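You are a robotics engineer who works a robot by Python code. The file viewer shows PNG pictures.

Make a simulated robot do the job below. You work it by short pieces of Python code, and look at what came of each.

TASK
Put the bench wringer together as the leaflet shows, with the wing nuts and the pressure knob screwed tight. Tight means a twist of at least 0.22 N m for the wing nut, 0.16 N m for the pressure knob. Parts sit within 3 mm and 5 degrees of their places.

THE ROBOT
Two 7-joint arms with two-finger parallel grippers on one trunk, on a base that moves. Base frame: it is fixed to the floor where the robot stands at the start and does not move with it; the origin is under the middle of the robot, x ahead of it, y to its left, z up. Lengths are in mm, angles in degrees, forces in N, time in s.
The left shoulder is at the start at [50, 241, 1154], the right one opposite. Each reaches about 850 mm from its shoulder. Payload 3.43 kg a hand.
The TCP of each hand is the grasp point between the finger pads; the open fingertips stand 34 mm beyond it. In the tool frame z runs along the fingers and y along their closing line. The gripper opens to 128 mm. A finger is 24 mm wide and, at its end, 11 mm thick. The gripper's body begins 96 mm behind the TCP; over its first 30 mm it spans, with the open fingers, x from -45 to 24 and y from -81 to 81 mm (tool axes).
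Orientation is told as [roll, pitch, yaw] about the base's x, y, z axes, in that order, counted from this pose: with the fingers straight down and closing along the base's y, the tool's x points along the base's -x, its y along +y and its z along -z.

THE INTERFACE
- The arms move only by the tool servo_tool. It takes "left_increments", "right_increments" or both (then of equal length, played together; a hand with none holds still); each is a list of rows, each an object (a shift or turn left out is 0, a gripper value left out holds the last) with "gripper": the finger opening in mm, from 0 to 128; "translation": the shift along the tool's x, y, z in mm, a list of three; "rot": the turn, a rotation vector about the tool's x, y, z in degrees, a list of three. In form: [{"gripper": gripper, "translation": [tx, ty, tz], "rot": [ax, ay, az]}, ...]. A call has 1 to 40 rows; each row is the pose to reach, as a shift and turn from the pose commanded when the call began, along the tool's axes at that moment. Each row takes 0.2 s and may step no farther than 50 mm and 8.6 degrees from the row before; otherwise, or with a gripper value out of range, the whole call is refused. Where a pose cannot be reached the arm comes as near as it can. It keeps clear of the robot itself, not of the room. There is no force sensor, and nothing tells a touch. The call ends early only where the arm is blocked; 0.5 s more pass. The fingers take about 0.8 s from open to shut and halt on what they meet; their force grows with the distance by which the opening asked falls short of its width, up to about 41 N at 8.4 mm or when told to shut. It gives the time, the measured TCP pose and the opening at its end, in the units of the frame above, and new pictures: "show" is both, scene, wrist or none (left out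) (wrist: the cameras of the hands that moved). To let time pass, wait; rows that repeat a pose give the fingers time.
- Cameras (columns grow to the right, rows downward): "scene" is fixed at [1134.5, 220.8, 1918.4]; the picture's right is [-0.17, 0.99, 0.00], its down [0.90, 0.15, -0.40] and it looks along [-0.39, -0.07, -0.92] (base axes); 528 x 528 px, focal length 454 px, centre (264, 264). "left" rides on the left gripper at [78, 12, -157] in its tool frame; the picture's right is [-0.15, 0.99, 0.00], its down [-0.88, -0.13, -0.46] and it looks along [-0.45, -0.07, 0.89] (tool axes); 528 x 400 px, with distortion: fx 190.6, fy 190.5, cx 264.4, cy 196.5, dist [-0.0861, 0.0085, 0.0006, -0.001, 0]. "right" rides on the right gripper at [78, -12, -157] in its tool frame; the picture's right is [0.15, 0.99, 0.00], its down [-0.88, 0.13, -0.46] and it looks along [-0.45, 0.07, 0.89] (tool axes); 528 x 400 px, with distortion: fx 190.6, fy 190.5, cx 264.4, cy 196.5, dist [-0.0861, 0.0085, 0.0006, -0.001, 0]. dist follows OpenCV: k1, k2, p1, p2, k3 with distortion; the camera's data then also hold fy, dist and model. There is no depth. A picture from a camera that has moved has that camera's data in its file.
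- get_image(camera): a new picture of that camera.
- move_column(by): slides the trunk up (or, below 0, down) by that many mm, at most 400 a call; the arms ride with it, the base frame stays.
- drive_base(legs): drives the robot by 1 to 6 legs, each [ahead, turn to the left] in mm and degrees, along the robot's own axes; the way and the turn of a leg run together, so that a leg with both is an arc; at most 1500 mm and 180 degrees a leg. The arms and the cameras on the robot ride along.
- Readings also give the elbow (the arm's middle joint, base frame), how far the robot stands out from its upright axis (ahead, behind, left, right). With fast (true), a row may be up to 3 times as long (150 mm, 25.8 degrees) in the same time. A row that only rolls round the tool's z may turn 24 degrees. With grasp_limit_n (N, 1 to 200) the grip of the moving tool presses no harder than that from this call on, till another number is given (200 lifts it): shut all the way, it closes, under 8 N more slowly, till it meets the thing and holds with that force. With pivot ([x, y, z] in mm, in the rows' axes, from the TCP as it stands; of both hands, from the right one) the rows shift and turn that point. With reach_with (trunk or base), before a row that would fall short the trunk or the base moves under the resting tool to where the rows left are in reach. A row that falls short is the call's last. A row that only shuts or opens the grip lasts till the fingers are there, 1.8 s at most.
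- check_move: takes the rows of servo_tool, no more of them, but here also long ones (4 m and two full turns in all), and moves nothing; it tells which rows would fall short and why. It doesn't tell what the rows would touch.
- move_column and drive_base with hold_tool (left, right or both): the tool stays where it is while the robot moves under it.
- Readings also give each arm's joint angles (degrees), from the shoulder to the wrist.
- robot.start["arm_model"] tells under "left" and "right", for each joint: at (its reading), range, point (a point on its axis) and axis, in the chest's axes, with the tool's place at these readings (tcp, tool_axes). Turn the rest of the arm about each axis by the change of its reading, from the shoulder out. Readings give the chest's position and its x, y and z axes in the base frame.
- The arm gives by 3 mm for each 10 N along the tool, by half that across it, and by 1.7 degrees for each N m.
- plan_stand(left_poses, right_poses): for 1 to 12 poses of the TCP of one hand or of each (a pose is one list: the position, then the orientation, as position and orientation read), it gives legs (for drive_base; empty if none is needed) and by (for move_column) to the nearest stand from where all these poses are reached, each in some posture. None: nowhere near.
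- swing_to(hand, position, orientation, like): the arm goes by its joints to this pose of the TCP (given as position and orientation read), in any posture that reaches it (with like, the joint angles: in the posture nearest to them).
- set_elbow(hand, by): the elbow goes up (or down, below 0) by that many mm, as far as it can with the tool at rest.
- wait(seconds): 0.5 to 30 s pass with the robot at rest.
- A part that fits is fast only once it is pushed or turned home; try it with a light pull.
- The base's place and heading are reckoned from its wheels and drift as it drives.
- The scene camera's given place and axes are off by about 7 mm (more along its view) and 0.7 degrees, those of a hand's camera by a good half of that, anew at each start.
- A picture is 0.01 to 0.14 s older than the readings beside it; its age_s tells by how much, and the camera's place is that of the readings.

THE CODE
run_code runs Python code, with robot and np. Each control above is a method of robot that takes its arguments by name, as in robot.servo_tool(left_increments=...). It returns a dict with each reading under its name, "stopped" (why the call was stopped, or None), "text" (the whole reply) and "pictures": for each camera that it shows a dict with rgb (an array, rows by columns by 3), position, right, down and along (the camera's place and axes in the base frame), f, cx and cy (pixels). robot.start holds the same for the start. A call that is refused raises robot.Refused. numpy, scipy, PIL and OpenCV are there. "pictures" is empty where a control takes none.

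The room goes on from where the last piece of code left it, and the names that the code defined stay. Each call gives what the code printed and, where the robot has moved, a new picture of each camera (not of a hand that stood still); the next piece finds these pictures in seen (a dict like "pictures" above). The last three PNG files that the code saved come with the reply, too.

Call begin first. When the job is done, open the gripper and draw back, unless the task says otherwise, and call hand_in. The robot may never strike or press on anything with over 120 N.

Request:
begin()

```text
The code runs in /workdir/runs/start0.
clock: 0.0
left_position: [345.5, 136.2, 1183.3]
left_orientation: [0.1, 0.0, 0.0]
left_gripper_width: 127.9
left_joint angles: [117.0, 33.6, -71.4, 102.9, 122.5, -115.2, 80.5]
left_elbow: [283.5, 397.1, 1281.9]
right_position: [454.5, -226.2, 1058.3]
right_orientation: [0.0, 0.0, -0.1]
right_gripper_width: 127.9
right_joint angles: [91.0, 43.4, -65.4, 98.4, 94.8, -114.9, 56.3]
right_elbow: [288.0, -439.3, 1162.8]
trunk travel left (down, up): [-325.0, 76.0]
robot x, y, heading: [4.9, 0.0, 0.2]
stands out: [502.0, 280.0, 463.0, 512.0]
chest position: [0.4, -0.8, 1154.5]
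chest axes: [[1.0, 0.0, 0.0], [0.0, 1.0, 0.0], [0.0, 0.0, 1.0]]
at 0 s; pictures: scene, right, left
```

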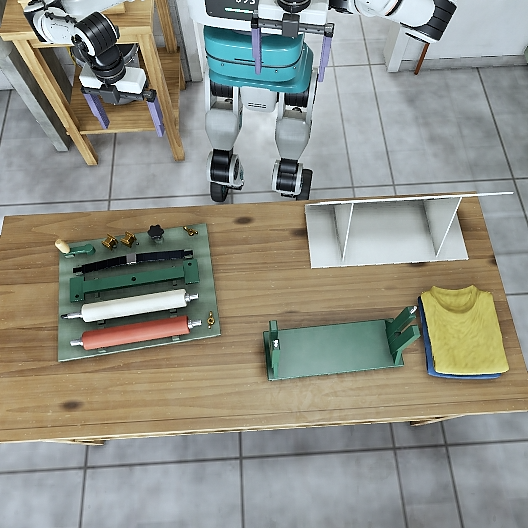

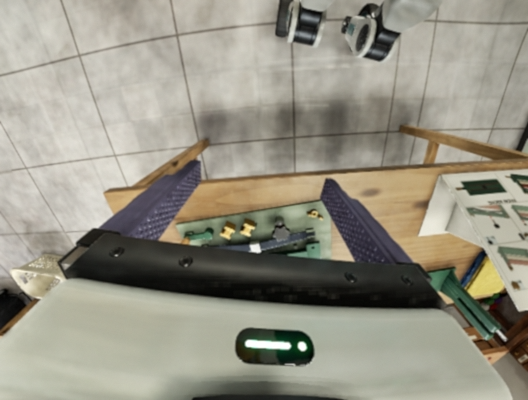

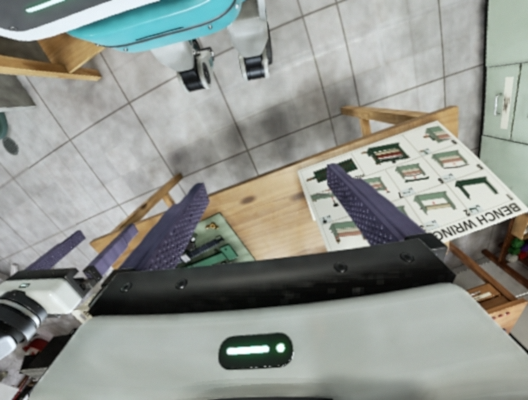

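```python
import numpy as np, cv2, json
from PIL import Image
s=robot.start
for k,v in s.items():
    if k not in('pictures',): print(k, v if k!='text' else '')
for k,p in s['pictures'].items():
    print(k,{a:(b if a!='rgb' else b.shape) for a,b in p.items()})
im=s['pictures']['scene']['rgb']
def zoom(im,box,f,name):
    x0,y0,x1,y1=box
    Image.fromarray(np.asarray(im,dtype=np.uint8)[y0:y1,x0:x1]).resize((int((x1-x0)*f),int((y1-y0)*f)),Image.LANCZOS).save(name)
zoom(im,(40,210,240,370),5,'a.png')
zoom(im,(240,180,528,400),4,'b.png')
```

```text
stopped None
text 
clock 0.0
left_position [345.5, 136.2, 1183.3]
left_orientation [0.1, 0.0, 0.0]
left_gripper_width 127.9
left_joint angles [117.0, 33.6, -71.4, 102.9, 122.5, -115.2, 80.5]
left_elbow [283.5, 397.1, 1281.9]
right_position [454.5, -226.2, 1058.3]
right_orientation [0.0, 0.0, -0.1]
right_gripper_width 127.9
right_joint angles [91.0, 43.4, -65.4, 98.4, 94.8, -114.9, 56.3]
right_elbow [288.0, -439.3, 1162.8]
trunk travel left (down, up) [-325.0, 76.0]
robot x, y, heading [4.9, 0.0, 0.2]
stands out [502.0, 280.0, 463.0, 512.0]
chest position [0.4, -0.8, 1154.5]
chest axes [[1.0, 0.0, 0.0], [0.0, 1.0, 0.0], [0.0, 0.0, 1.0]]
arm_model {'left': {'at': [117.05, 33.62, -71.39, 102.89, 122.46, -115.17, 80.55], 'range': [[-66.0, 170.0], [-23.0, 147.0], [-147.0, 147.0], [2.0, 144.0], [-164.0, 164.0], [-115.0, 115.0], [-172.0, 172.0]], 'point': [[50.0, 176.7, 0.0], [50.0, 241.1, 0.0], [119.0, 292.6, 35.2], [286.4, 397.0, 127.8], [316.5, 318.6, 178.4], [346.8, 136.4, 265.1], [346.8, 136.4, 210.1]], 'axis': [[0.0, -1.0, 0.0], [-0.4547, 0.0, 0.8906], [-0.7417, -0.5537, -0.3787], [0.5883, -0.2658, -0.7637], [-0.1486, 0.8928, -0.4252], [-0.9864, -0.1642, 0.0], [0.0, -0.0001, 1.0]], 'slides': [False, False, False, False, False,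 False, False], 'tcp': [346.8, 136.4, 29.1], 'tool_axes': [[-1.0, 0.0001, 0.0], [0.0001, 1.0, 0.0001], [0.0, 0.0001, -1.0]]}, 'right': {'at': [91.01, 43.36, -65.36, 98.35, 94.75, -114.91, 56.28], 'range': [[-66.0, 170.0], [-23.0, 147.0], [-147.0, 147.0], [2.0, 144.0], [-164.0, 164.0], [-115.0, 115.0], [-172.0, 172.0]], 'point': [[50.0, -176.8, 0.0], [50.0, -241.2, 0.0], [117.6, -305.0, 1.2], [287.7, -440.8, 12.5], [352.3, -380.1, 54.5], [455.2, -226.4, 140.4], [455.2, -226.3, 85.4]], 'axis': [[0.0, -1.0, 0.0], [0.0176, 0.0, -0.9998], [0.7269, -0.6866, 0.0128], [-0.3021, -0.3031, 0.9038], [0.5045, 0.7536, 0.4214], [0.8311, -0.5561, -0.0004], [-0.0002, 0.0004, -1.0]], 'slides': [False, False, False, False, False, False, False], 'tcp': [455.2, -226.3, -95.6], 'tool_axes': [[-1.0, 0.0012, 0.0002], [0.0012, 1.0, 0.0004], [-0.0002, 0.0004, -1.0]]}}
scene {'position': array([1134.5,  220.8, 1918.4]), 'right': array([-0.1653,  0.9862,  0.    ]), 'down': array([ 0.9046,  0.1516, -0.3984]), 'along': array([-0.393 , -0.0659, -0.9172]), 'f': 453.5, 'cx': 264.0, 'cy': 264.0, 'age_s': 0.11, 'rgb': (528, 528, 3)}
right {'position': array([ 376. , -239.3, 1215.1]), 'right': array([-1.465e-01,  9.892e-01,  3.000e-04]), 'down': array([0.8805, 0.1302, 0.4559]), 'along': array([ 0.4509,  0.0671, -0.8901]), 'f': 190.6, 'cx': 264.4, 'cy': 196.5, 'fy': 190.5, 'dist': array([-0.0861,  0.0085,  0.0006, -0.001 ,  0.    ]), 'model': 'radial', 'age_s': 0.096, 'rgb': (400, 528, 3)}
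left {'position': array([ 270.7,  148.4, 1340.9]), 'right': array([ 0.1456,  0.9893, -0.001 ]), 'down': array([ 0.8805, -0.1291,  0.456 ]), 'along': array([ 0.4511, -0.0672, -0.8899]), 'f': 190.6, 'cx': 264.4, 'cy': 196.5, 'fy': 190.5, 'dist': array([-0.0861,  0.0085,  0.0006, -0.001 ,  0.    ]), 'model': 'radial', 'age_s': 0.088, 'rgb': (400, 528, 3)}
at 0 s; pictures: a.png, b.png
```

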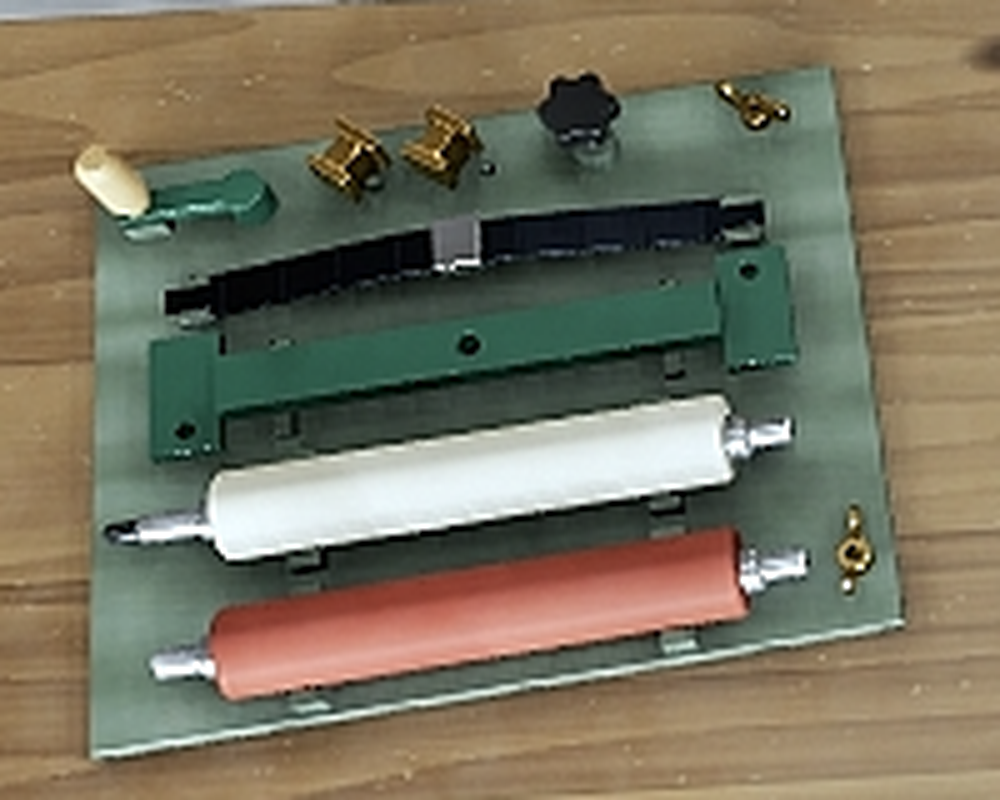

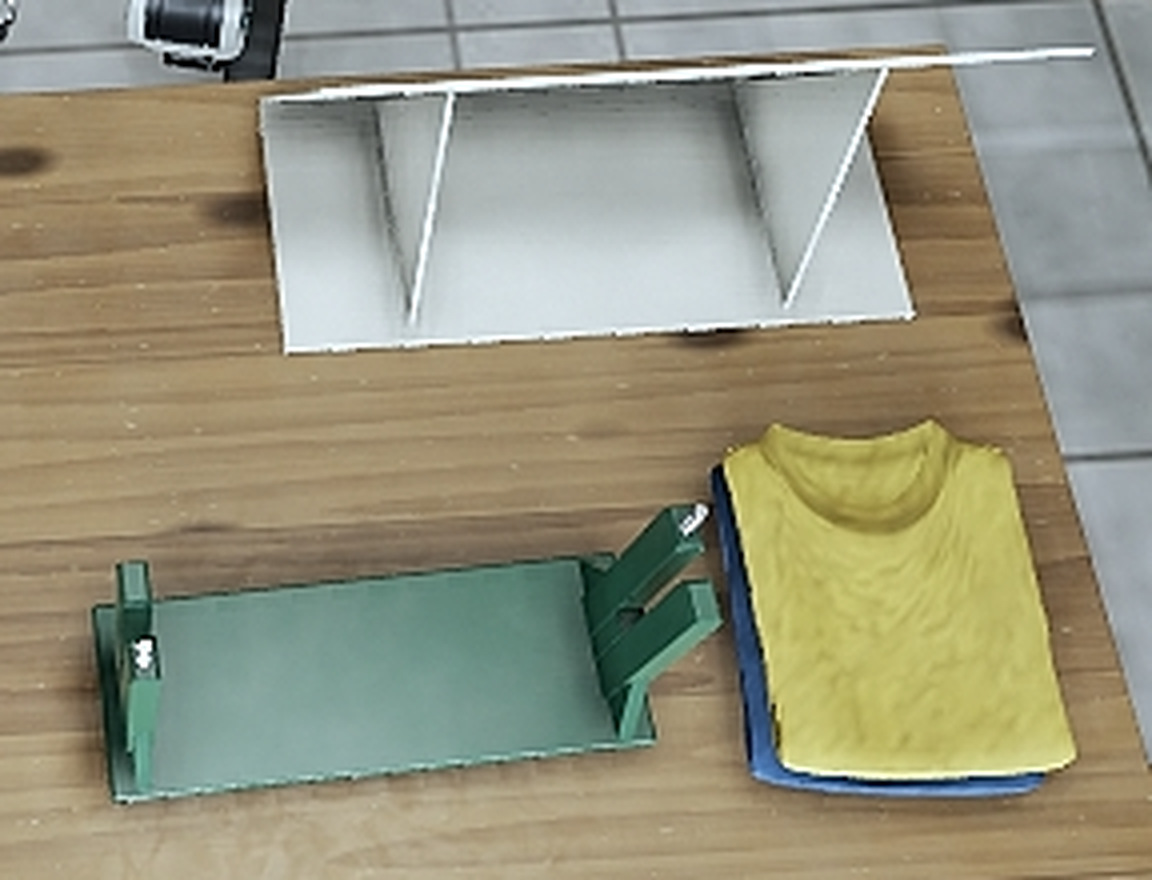

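```python
from scipy.spatial.transform import Rotation as Rot
import time
np.set_printoptions(precision=1,suppress=True,linewidth=160)
R0=np.diag([-1.,1,-1])
def ori2R(o): return Rot.from_euler('xyz',o,degrees=True).as_matrix()@R0
def R2ori(R): return Rot.from_matrix(R@R0.T).as_euler('xyz',degrees=True)
def ray(p,uv):
    u,v=uv
    if 'dist' in p:
        K=np.array([[p['f'],0,p['cx']],[0,p['fy'],p['cy']],[0,0,1]])
        q=cv2.undistortPointsIter(np.array([[[u,v]]],float),K,np.array(p['dist'],float),None,None,(3,100,1e-9))[0,0]
    else: q=[(u-p['cx'])/p['f'],(v-p['cy'])/p['f']]
    d=q[0]*np.array(p['right'])+q[1]*np.array(p['down'])+np.array(p['along'])
    return np.array(p['position'],float),d/np.linalg.norm(d)
def proj(p,X):
    X=np.atleast_2d(np.array(X,float))-np.array(p['position'])
    c=np.stack([X@p['right'],X@p['down'],X@p['along']],1)
    x=c[:,0]/c[:,2];y=c[:,1]/c[:,2]
    if 'dist' in p:
        k1,k2,p1,p2,k3=p['dist'];r2=x*x+y*y;g=1+k1*r2+k2*r2**2+k3*r2**3
        x,y=x*g+2*p1*x*y+p2*(r2+2*x*x),y*g+p1*(r2+2*y*y)+2*p2*x*y
    return np.stack([p['f']*x+p['cx'],p.get('fy',p['f'])*y+p['cy']],1)
def onz(p,uv,z):
    o,d=ray(p,uv);return o+d*(z-o[2])/d[2]
def tri(obs):
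    A=np.zeros((3,3));b=np.zeros(3);rs=[ray(p,uv) for p,uv in obs]
    for o,d in rs:
        M=np.eye(3)-np.outer(d,d);A+=M;b+=M@o
    X=np.linalg.solve(A,b)
    return X,np.array([np.linalg.norm(np.cross(X-o,d)) for o,d in rs])
P0=s['pictures']
print('tray corner',tri([(P0['scene'],(206,224)),(P0['right'],(320,201))]))
print('wingnut',tri([(P0['scene'],(191,232)),(P0['right'],(314,213))]))
print('leaflet bottom corner',tri([(P0['scene'],(305,205)),(P0['right'],(420,233)),(P0['left'],(298,170))]))
print('table corner',tri([(P0['scene'],(476,192)),(P0['left'],(457,106))]))
zoom(P0['left']['rgb'],(280,100,528,280),4,'a.png')
```

```text
tray corner (array([570.8, -53.6, 798.5]), array([16.7, 16.7]))
wingnut (array([603.5, -75.8, 815. ]), array([5.4, 5.4]))
leaflet bottom corner (array([515.8, 204.1, 862.1]), array([28.7, 83.3, 64.1]))
table corner (array([335.9, 700.7, 798.8]), array([7.1, 7.1]))
at 0 s; pictures: a.png
```

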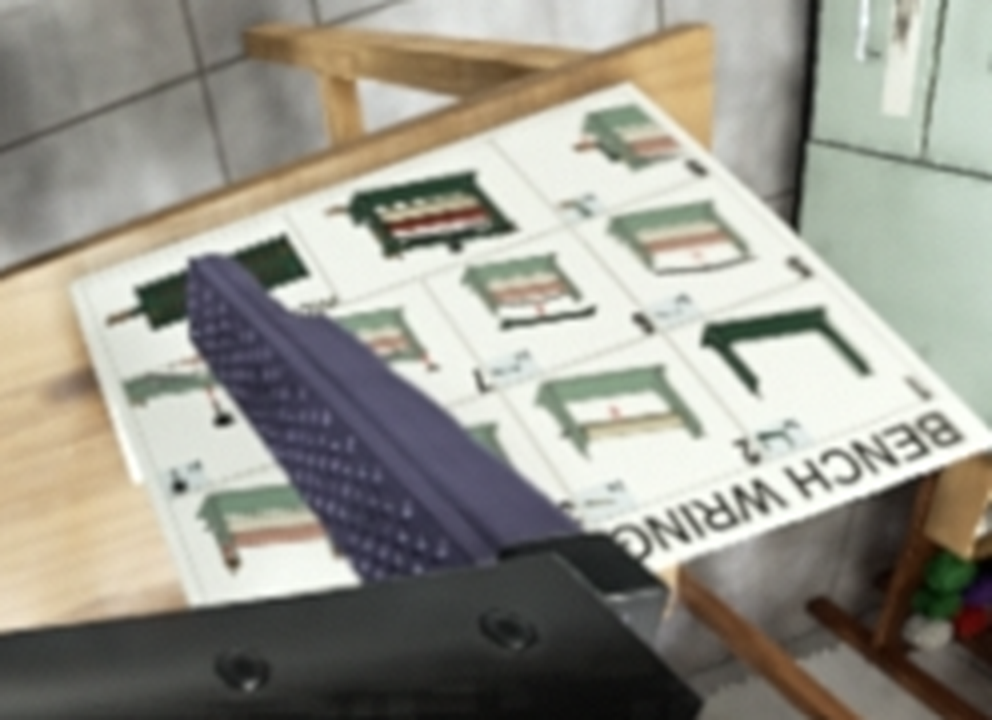

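```python
sc=P0['scene']
for n,uv in dict(tabNL=(476,193),tabNR=(4,216),tabFR=(0,441),tabFL=(527,409),trayNL=(206,224),trayNR=(60,247),trayFR=(58,361),trayFL=(220,335),frNR=(263,332),frFR=(268,380),frNL=(393,319),frFL=(403,365),lfNR=(305,205),lfFR=(311,268),lfFL=(468,259),shNR=(418,297),shFR=(428,375),shFL=(509,373)).items():
    print(n,onz(sc,uv,800))
print(tri([(sc,(305,205)),(P0['left'],(298,171))]))
print(tri([(sc,(513,193)),(P0['left'],(530,208))]))
print(tri([(sc,(305,205)),(P0['right'],(441,175))]))
print(onz(P0['left'],(437,121),800),onz(P0['left'],(298,171),800))
```

```text
tabNL [333.9 706.7 800. ]
tabNR [ 630.9 -606.6  800. ]
tabFR [1193.2 -384.8  800. ]
tabFL [920.8 814.5 800. ]
trayNL [561.8 -39.6 800. ]
trayNR [ 697.5 -417.8  800. ]
trayFR [ 995.7 -316.4  800. ]
trayFL [865.8  63.4 800. ]
frNR [840.3 168.9 800. ]
frFR [955.5 200.6 800. ]
frNL [751.9 490.7 800. ]
frFL [865.2 521.1 800. ]
lfNR [455.2 225.4 800. ]
lfFR [646.  266.5 800. ]
lfFL [549.7 681.6 800. ]
shNR [681.4 551.8 800. ]
shFR [879.5 582.1 800. ]
shFL [842.  776.5 800. ]
(array([467.1, 221.3, 818.5]), array([4., 4.]))
(array([ 514.3,  668.2, 1066.9]), array([2.9, 2.9]))
(array([458.9, 223.7, 801.1]), array([3.1, 3.1]))
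[375.5 633.7 800. ] [474.5 219.7 800. ]
at 0 s; pictures: none, as the robot has not moved
```

```python
for n,uv in dict(stoolleg1=(93,164),stoolleg2=(180,158),grey=(62,150),wall1=(400,70),wall2=(520,62),wall3=(5,88),wall4=(198,80),wheelR=(220,200),wheelL=(303,198)).items():
    print(n,onz(sc,uv,0))
zoom(sc['rgb'],(0,0,528,220),2.4,'a.png')
state={k:v for k,v in s.items()}
def upd(r):
    for k,v in r.items():
        if k not in('pictures','text'): state[k]=v
    return r
def pose(h): return np.array(state[h+'_position'],float),ori2R(state[h+'_orientation'])
a=np.radians(12.7);U=np.array([np.cos(a),np.sin(a),0]);V=np.array([-np.sin(a),np.cos(a),0]);Z=np.array([0,0,1.])
def rows_to(h,p1,R1,grip=None,step=45,astep=8,start=None):
    p0,Ra=start if start is not None else pose(h)
    d=Ra.T@(np.array(p1)-p0); rv=Rot.from_matrix(Ra.T@R1).as_rotvec(degrees=True)
    n=int(max(1,np.ceil(np.linalg.norm(d)/step),np.ceil(np.linalg.norm(rv)/astep)))
    rows=[]
    for i in range(1,n+1):
        r={'translation':(d*i/n).tolist(),'rot':(rv*i/n).tolist()}
        if grip is not None:r['gripper']=float(grip)
        rows.append(r)
    return rows
for pitch in(0,-20,-35,-50):
    R=ori2R([0,pitch,12.7])
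    c=570*U+330*V+935*Z
    cam=c-290*(R@np.array([-0.2,0,0.98]))
    p=cam-R@np.array([78,12,-157])
    print(pitch,p,p@U,robot.check_move(left_increments=rows_to('left',p,R))['text'][:400])
```

```text
stoolleg1 [ -91.8 -869.1    0. ]
stoolleg2 [-201.3 -440.3    0. ]
grey [ -149.3 -1054.8     0. ]
wall1 [-996.5  644.7    0. ]
wall2 [-1171.6  1318.5     0. ]
wall3 [ -499.8 -1509.9    -0. ]
wall4 [-734.2 -467.1    0. ]
wheelR [  10.1 -186.9    0. ]
wheelL [-68.6 213.8   0. ]
0 [ 505.7  439.9 1062.2] 590.0 every row is in reach
-20 [ 462.   430.1 1061.4] 545.2888901846931 every row is in reach
-35 [ 431.   423.1 1050.7] 513.4241181819267 every row is in reach
-50 [ 403.6  416.9 1032.1] 485.4148990289968 every row is in reach
at 0 s; pictures: scene, a.png
```

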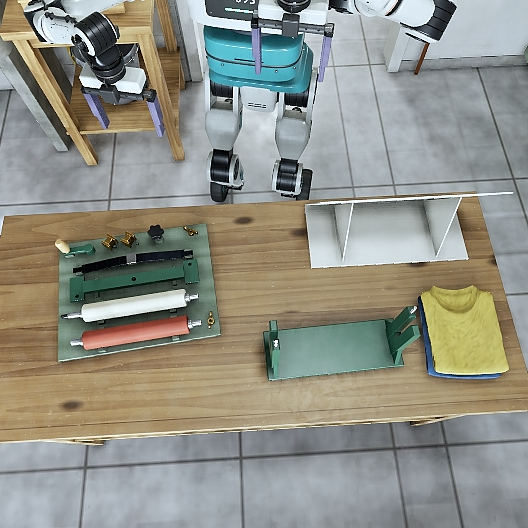

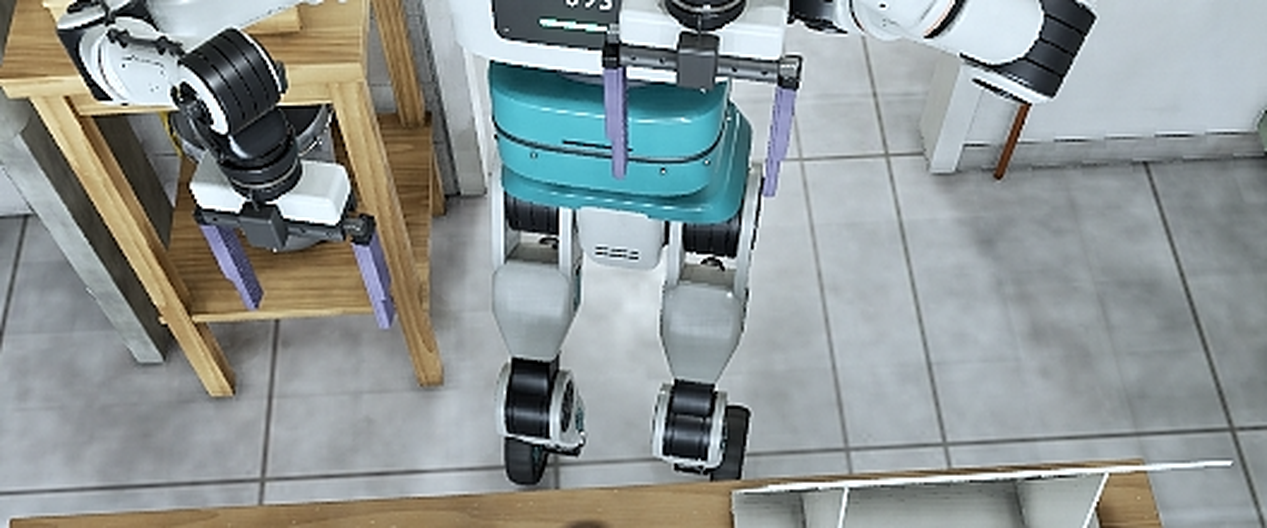

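```python
def go(h,p,R=None,grip=None,step=45,astep=8,show='none',hold=0,quiet=False,**kw):
    if R is None:R=pose(h)[1]
    R=np.array(R,float)
    if R.shape==(3,):R=ori2R(R)
    rows=rows_to(h,p,R,grip,step,astep)
    rows+= [rows[-1]]*hold
    r=upd(robot.servo_tool(**{h+'_increments':rows},show=show,**kw))
    p1,R1=pose(h)
    e=p1-np.array(p);ea=np.linalg.norm(Rot.from_matrix(R1@R.T).as_rotvec(degrees=True))
    if not quiet or r['stopped']:print(h,'at',p1,np.array(state[h+'_orientation']),'err',e,round(ea,1),'grip',state[h+'_gripper_width'],'stopped',r['stopped'])
    return r
PICS={}
def snap(cam,name=None):
    r=robot.get_image(camera=cam);p=r['pictures'][cam]
    upd(r)
    if cam!='scene':
        p['tcp'],p['R']=pose(cam)
    if name:PICS[name]=p
    return p
R=ori2R([0,-50,12.7])
r=go('left',[403.6,416.9,1032.1],R)
print(r['text'])
p=snap('left','leaf0')
Image.fromarray(p['rgb'][::-1,::-1]).resize((1584,1200),Image.LANCZOS).save('a.png')
```

```text
left at [ 405.3  417.4 1030.7] [ -0.1 -49.9  12.8] err [ 1.7  0.5 -1.4] 0.1 grip 127.9 stopped None
clock: 2.2
left_position: [405.3, 417.4, 1030.7]
left_orientation: [-0.1, -49.9, 12.8]
left_gripper_width: 127.9
left_joint angles: [104.7, 106.6, -94.3, 143.8, 55.8, -67.6, 55.5]
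left_elbow: [-17.3, 543.6, 1134.5]
right_position: [454.5, -226.3, 1058.2]
right_orientation: [0.0, 0.0, -0.1]
right_gripper_width: 127.9
right_joint angles: [91.1, 43.3, -65.3, 98.2, 94.8, -115.0, 56.3]
right_elbow: [288.0, -439.3, 1162.8]
left joints allow a turn about the tool's z of: [230.0, -120.0]
trunk travel left (down, up): [-325.0, 76.0]
robot x, y, heading: [4.9, 0.0, 0.2]
stands out: [503.0, 280.0, 607.0, 512.0]
chest position: [0.2, 0.3, 1152.1]
chest axes: [[1.0, 0.0, -0.0001], [0.0, 1.0, 0.0], [0.0001, 0.0, 1.0]]
at 2 s; pictures: scene, left, a.png
```

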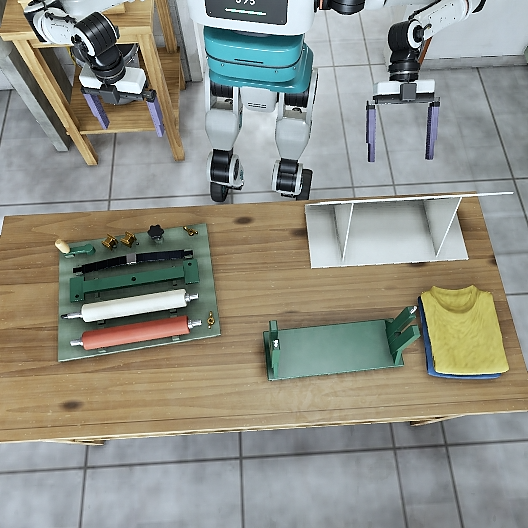

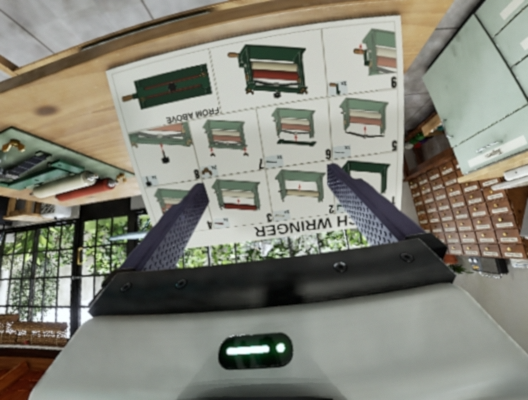

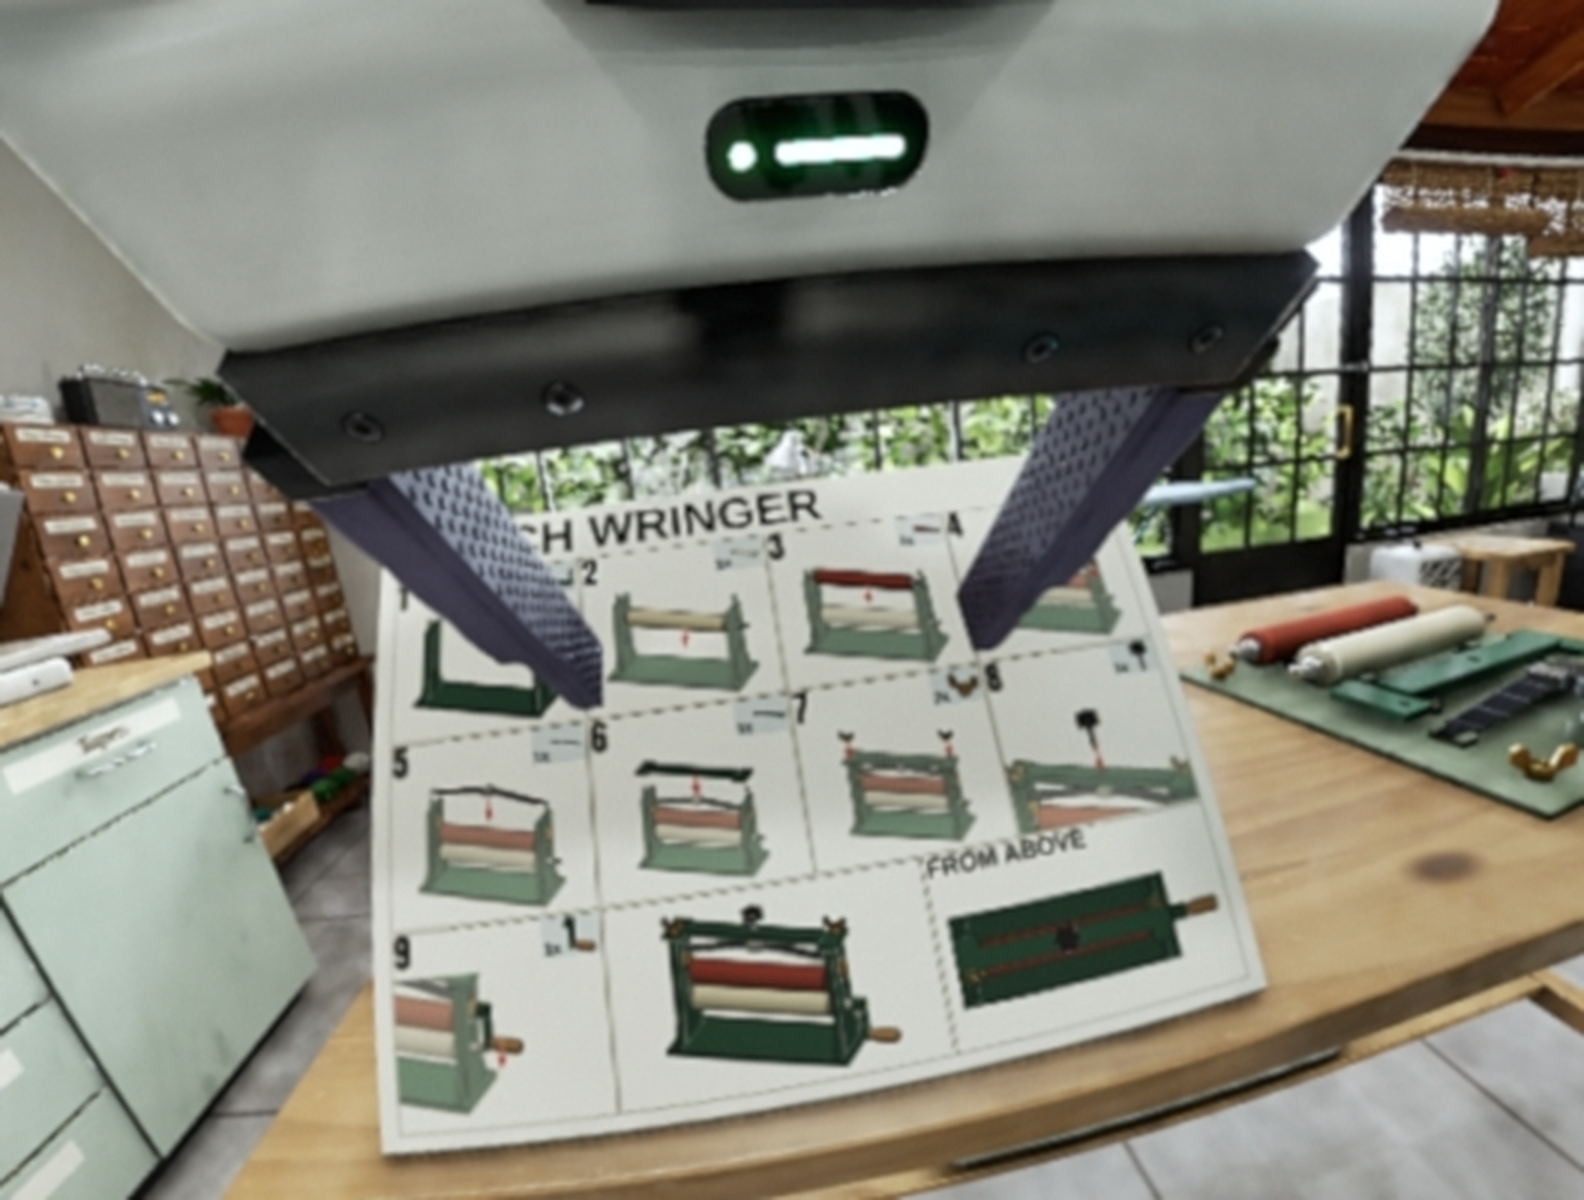

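```python
L=PICS['leaf0']
A,e1=tri([(L,(399.7,15)),(P0['left'],(437.5,121))]);B,e2=tri([(L,(106,70)),(P0['left'],(298,171)),(sc,(305,205))])
print(A,e1,B,e2)
print(onz(L,(399.7,15),800),onz(L,(106,70),800))
print(tri([(L,(194.5,110)),(P0['left'],(359,178))]))
print(tri([(L,(330,162)),(P0['left'],(440,188))]))
print(tri([(L,(256,232)),(P0['left'],(400,246))]))
```

```text
[375.4 633.7 798.2] [2.4 2.4] [464.6 219.8 815.7] [5.  4.4 5.5]
[373.6 629.1 800. ] [473.5 206.7 800. ]
(array([468.2, 351. , 899.4]), array([10.6, 10.6]))
(array([502.1, 541.1, 960.8]), array([3.7, 3.7]))
(array([ 586. ,  411.6, 1047.6]), array([13.5, 13.5]))
at 2 s; pictures: none, as the robot has not moved
```

```python
Lo=503*U+800*Z; Lup=0.48*U+0.877*Z; Ln=-0.877*U+0.48*Z
Rl=ori2R([0,-72,12.7])
poses=[]
for sv,vs in ((300,(420,320,200)),(215,(200,320,420)),(140,(420,320,200))):
    for v in vs:
        tip=Lo+Lup*sv+V*v+Ln*40
        poses.append(tip-34*Rl[:,2])
p0,Ra=pose('left')
rows=[{'translation':(Ra.T@(p-p0)).tolist(),'rot':Rot.from_matrix(Ra.T@Rl).as_rotvec(degrees=True).tolist()} for p in poses]
print(np.array(poses))
print(robot.check_move(left_increments=rows)['text'])
```

```text
[[ 473.1  537.1 1092.8]
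 [ 495.1  439.6 1092.8]
 [ 521.4  322.5 1092.8]
 [ 481.6  313.6 1018.3]
 [ 455.3  430.6 1018.3]
 [ 433.3  528.2 1018.3]
 [ 398.1  520.3  952.5]
 [ 420.1  422.7  952.5]
 [ 446.5  305.6  952.5]]
left hand would fall short: row 4, 5, 9 (row 4: joint 4 at its end (1 is at the shoulder); short by 16.0 mm and 0.0 degrees; the last pose is in reach with the trunk moved by 50.0 mm; with reach_with the robot looks for a place from which the rows are in reach)
at 2 s; pictures: scene
```

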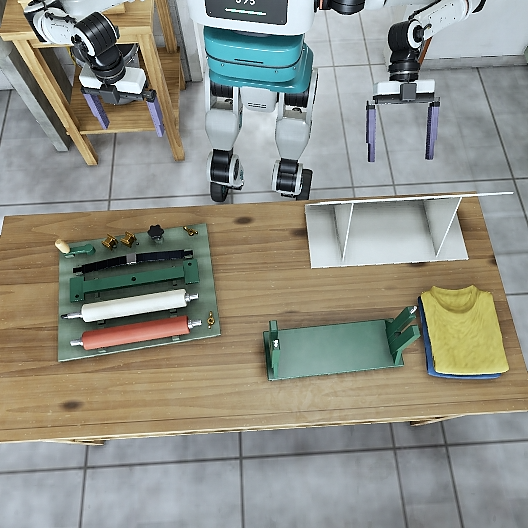

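```python
r=upd(robot.move_column(by=70));print(r['stopped'],state['left_position'],state['chest position'])
def rectify(p,O,ex,ey,xr,yr,sc_=4,interp=cv2.INTER_CUBIC):
    xs=np.arange(xr[0],xr[1],np.sign(xr[1]-xr[0])/sc_);ys=np.arange(yr[0],yr[1],np.sign(yr[1]-yr[0])/sc_)
    X,Y=np.meshgrid(xs,ys)
    P=np.array(O)+X.reshape(-1,1)*ex+Y.reshape(-1,1)*ey
    uv=proj(p,P).astype(np.float32)
    c=(P-p['position'])
    bad=(c@p['along'])<0.4*np.linalg.norm(c,axis=1)
    uv[bad]=-10
    return cv2.remap(np.asarray(p['rgb'],np.uint8),uv[:,0].reshape(X.shape),uv[:,1].reshape(X.shape),interp)
for i in range(3):
    r=go('left',poses[i],Rl)
    snap('left',f'lf{i}')
    Image.fromarray(rectify(PICS[f'lf{i}'],Lo,V,Lup,(545,95),(320,-10),3)).save(f'{"abc"[i]}.png')
```

```text
None [406.6, 418.0, 1100.8] [-0.9, 0.4, 1221.7]
left at [ 471.6  536.5 1094.8] [ -0.3 -71.8  12.7] err [-1.5 -0.6  2. ] 0.4 grip 127.9 stopped None
left at [ 494.3  439.5 1091.3] [ -0.1 -72.4  13.1] err [-0.8 -0.1 -1.5] 0.5 grip 127.9 stopped None
left at [ 523.4  321.3 1092. ] [  0.1 -71.6  12.3] err [ 2.  -1.2 -0.8] 0.5 grip 127.9 stopped None
at 7 s; pictures: scene, right, left, a.png, b.png, c.png
```

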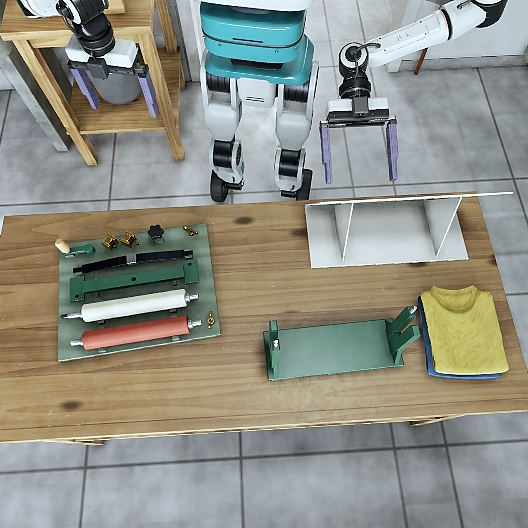

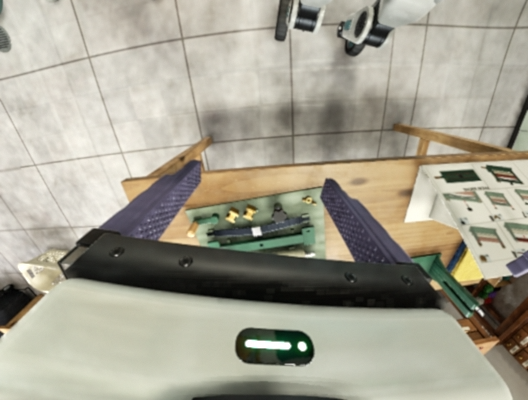

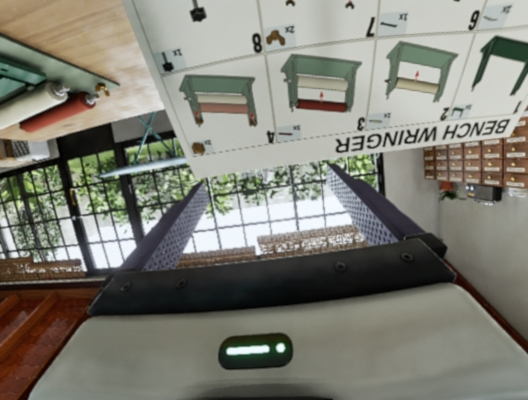

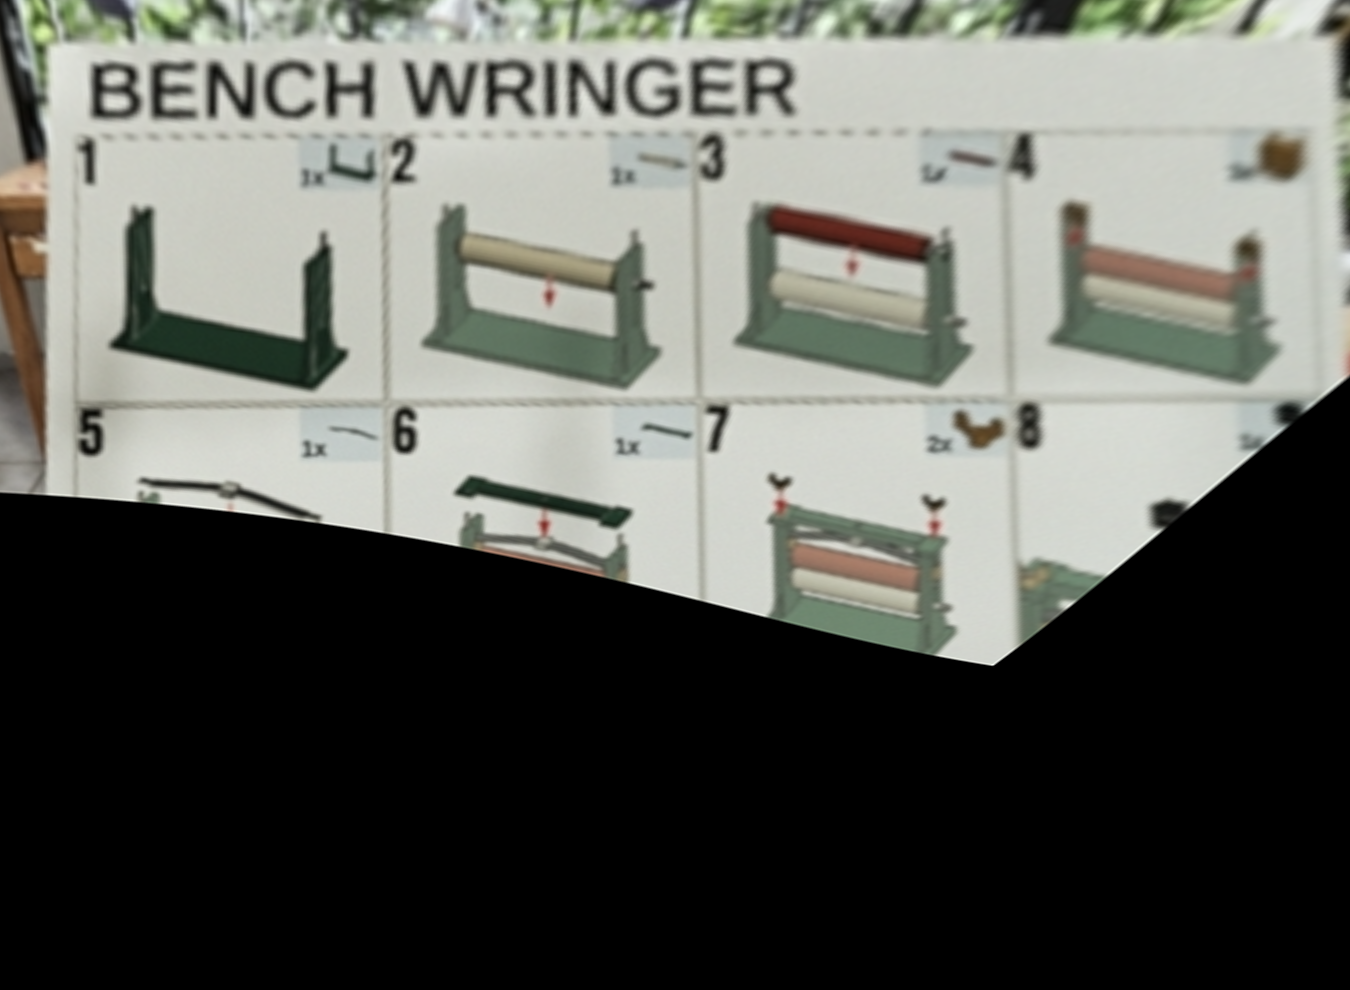

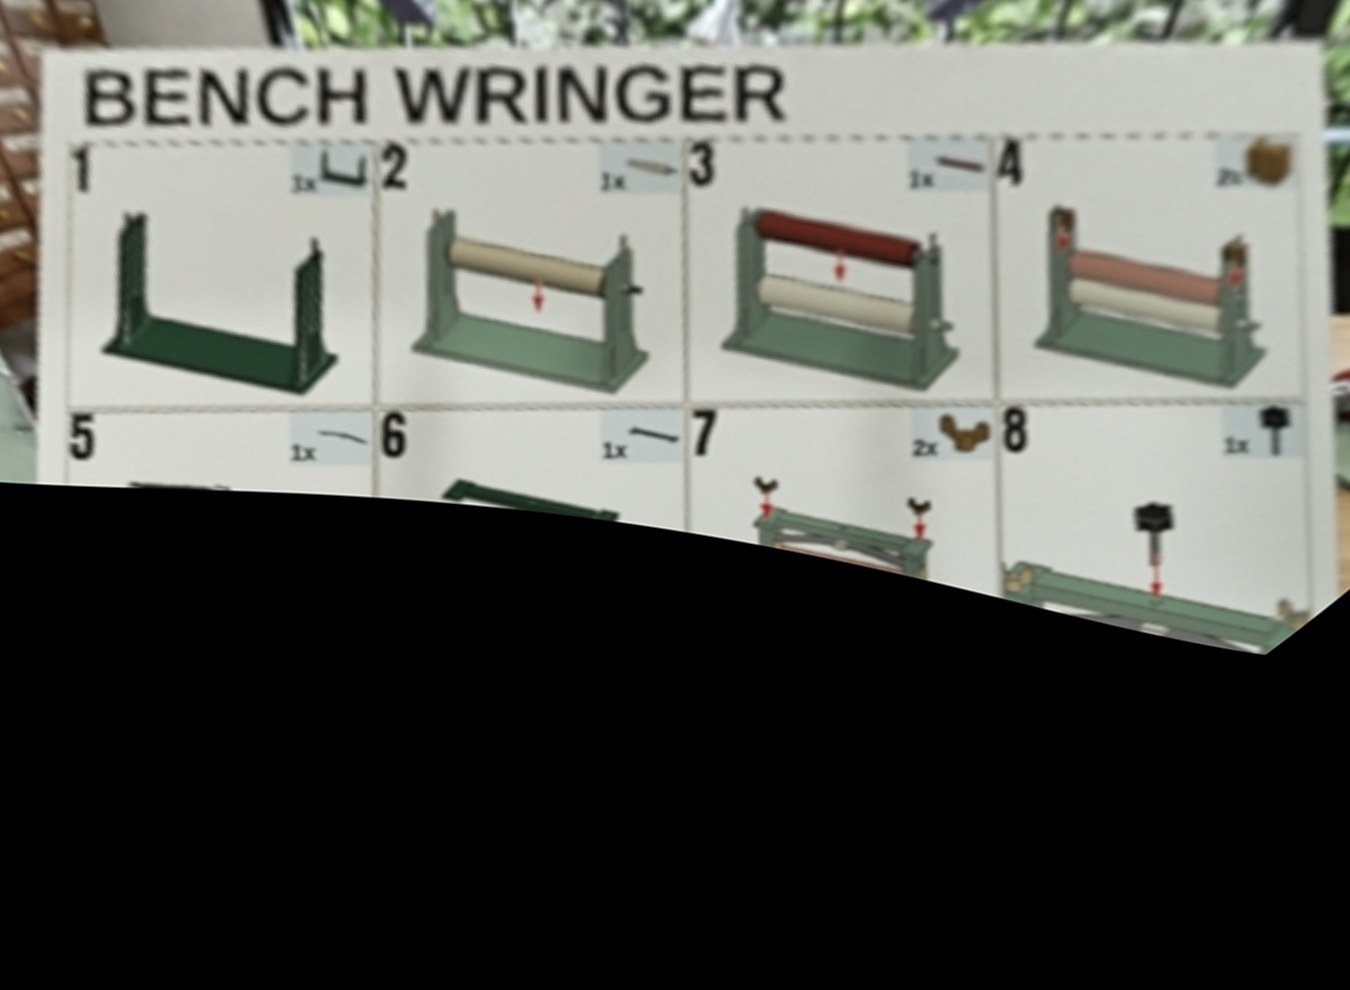

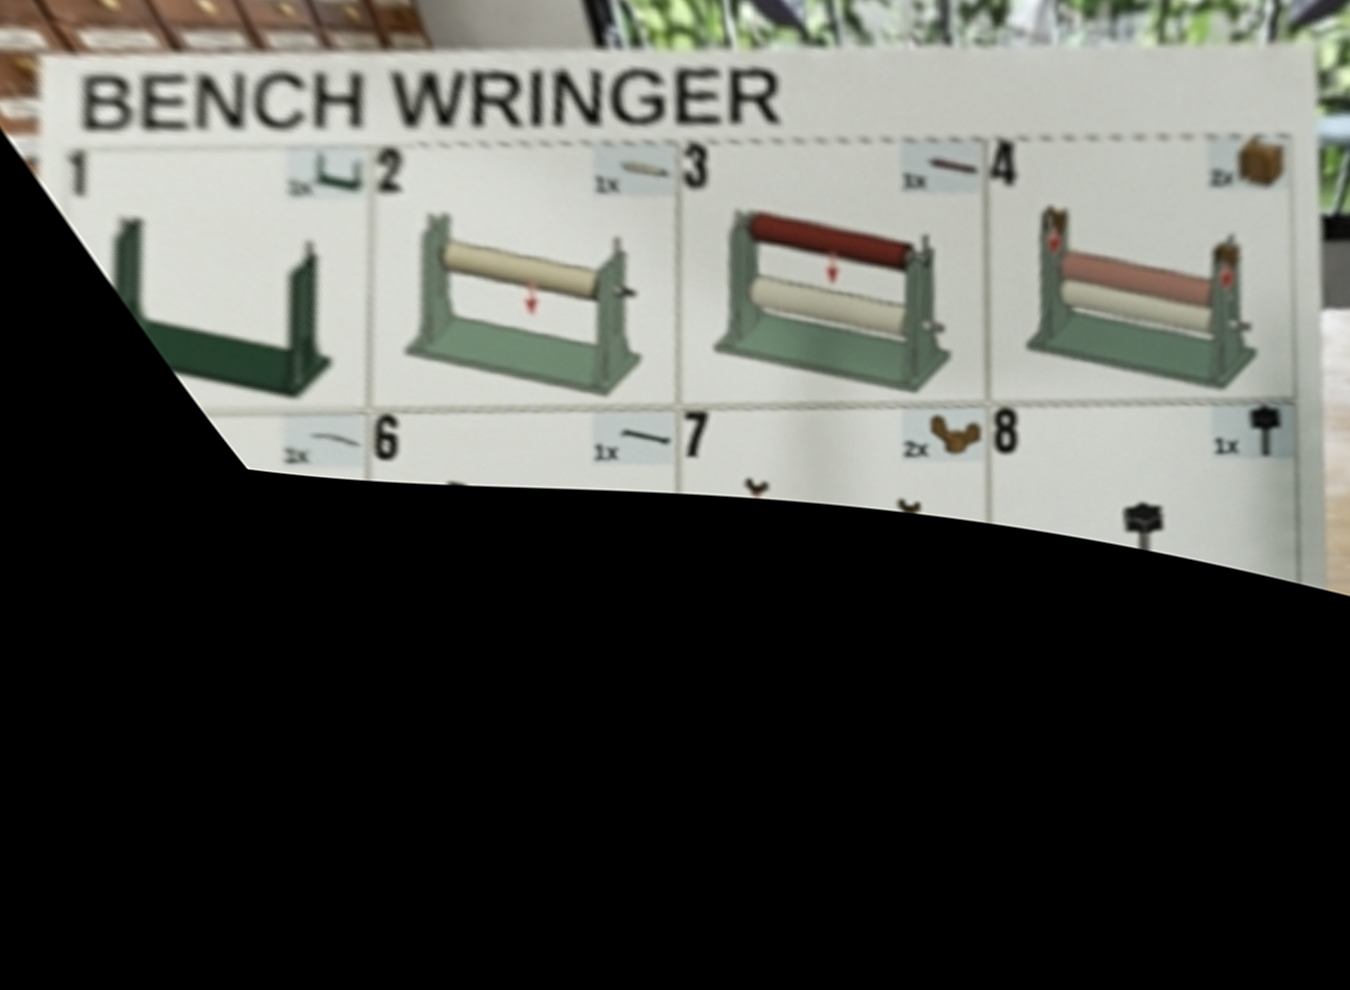

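```python
for i in range(3,9):
    r=go('left',poses[i],Rl)
    snap('left',f'lf{i}')
def panel(name,vr,sr,k): return rectify(PICS[name],Lo,V,Lup,vr,sr,k)
Image.fromarray(np.hstack([panel('lf5',(530,320),(190,80),4),panel('lf3',(320,105),(190,80),4)])).save('a.png')
Image.fromarray(panel('lf6',(530,250),(110,-10),6)).save('b.png')
Image.fromarray(panel('lf8',(400,105),(110,-10),6)).save('c.png')
```

```text
left at [ 481.1  314.5 1017.3] [ -0.2 -72.2  12.7] err [-0.5  0.9 -1. ] 0.3 grip 127.9 stopped None
left at [ 455.7  430.  1019.8] [  0.  -72.1  12.9] err [ 0.4 -0.6  1.5] 0.2 grip 127.9 stopped None
left at [ 431.9  528.3 1019.6] [ -0.2 -72.2  13.1] err [-1.4  0.1  1.3] 0.3 grip 127.9 stopped None
left at [398.2 520.  953.2] [  0.1 -71.8  12.4] err [ 0.1 -0.3  0.7] 0.3 grip 127.9 stopped None
left at [419.8 424.6 950.6] [  0.2 -71.7  12.5] err [-0.3  1.9 -1.9] 0.3 grip 127.9 stopped None
left at [446.2 304.4 952.8] [  0.3 -72.1  12.5] err [-0.3 -1.2  0.3] 0.2 grip 127.9 stopped None
at 13 s; pictures: scene, left, a.png, b.png, c.png
```

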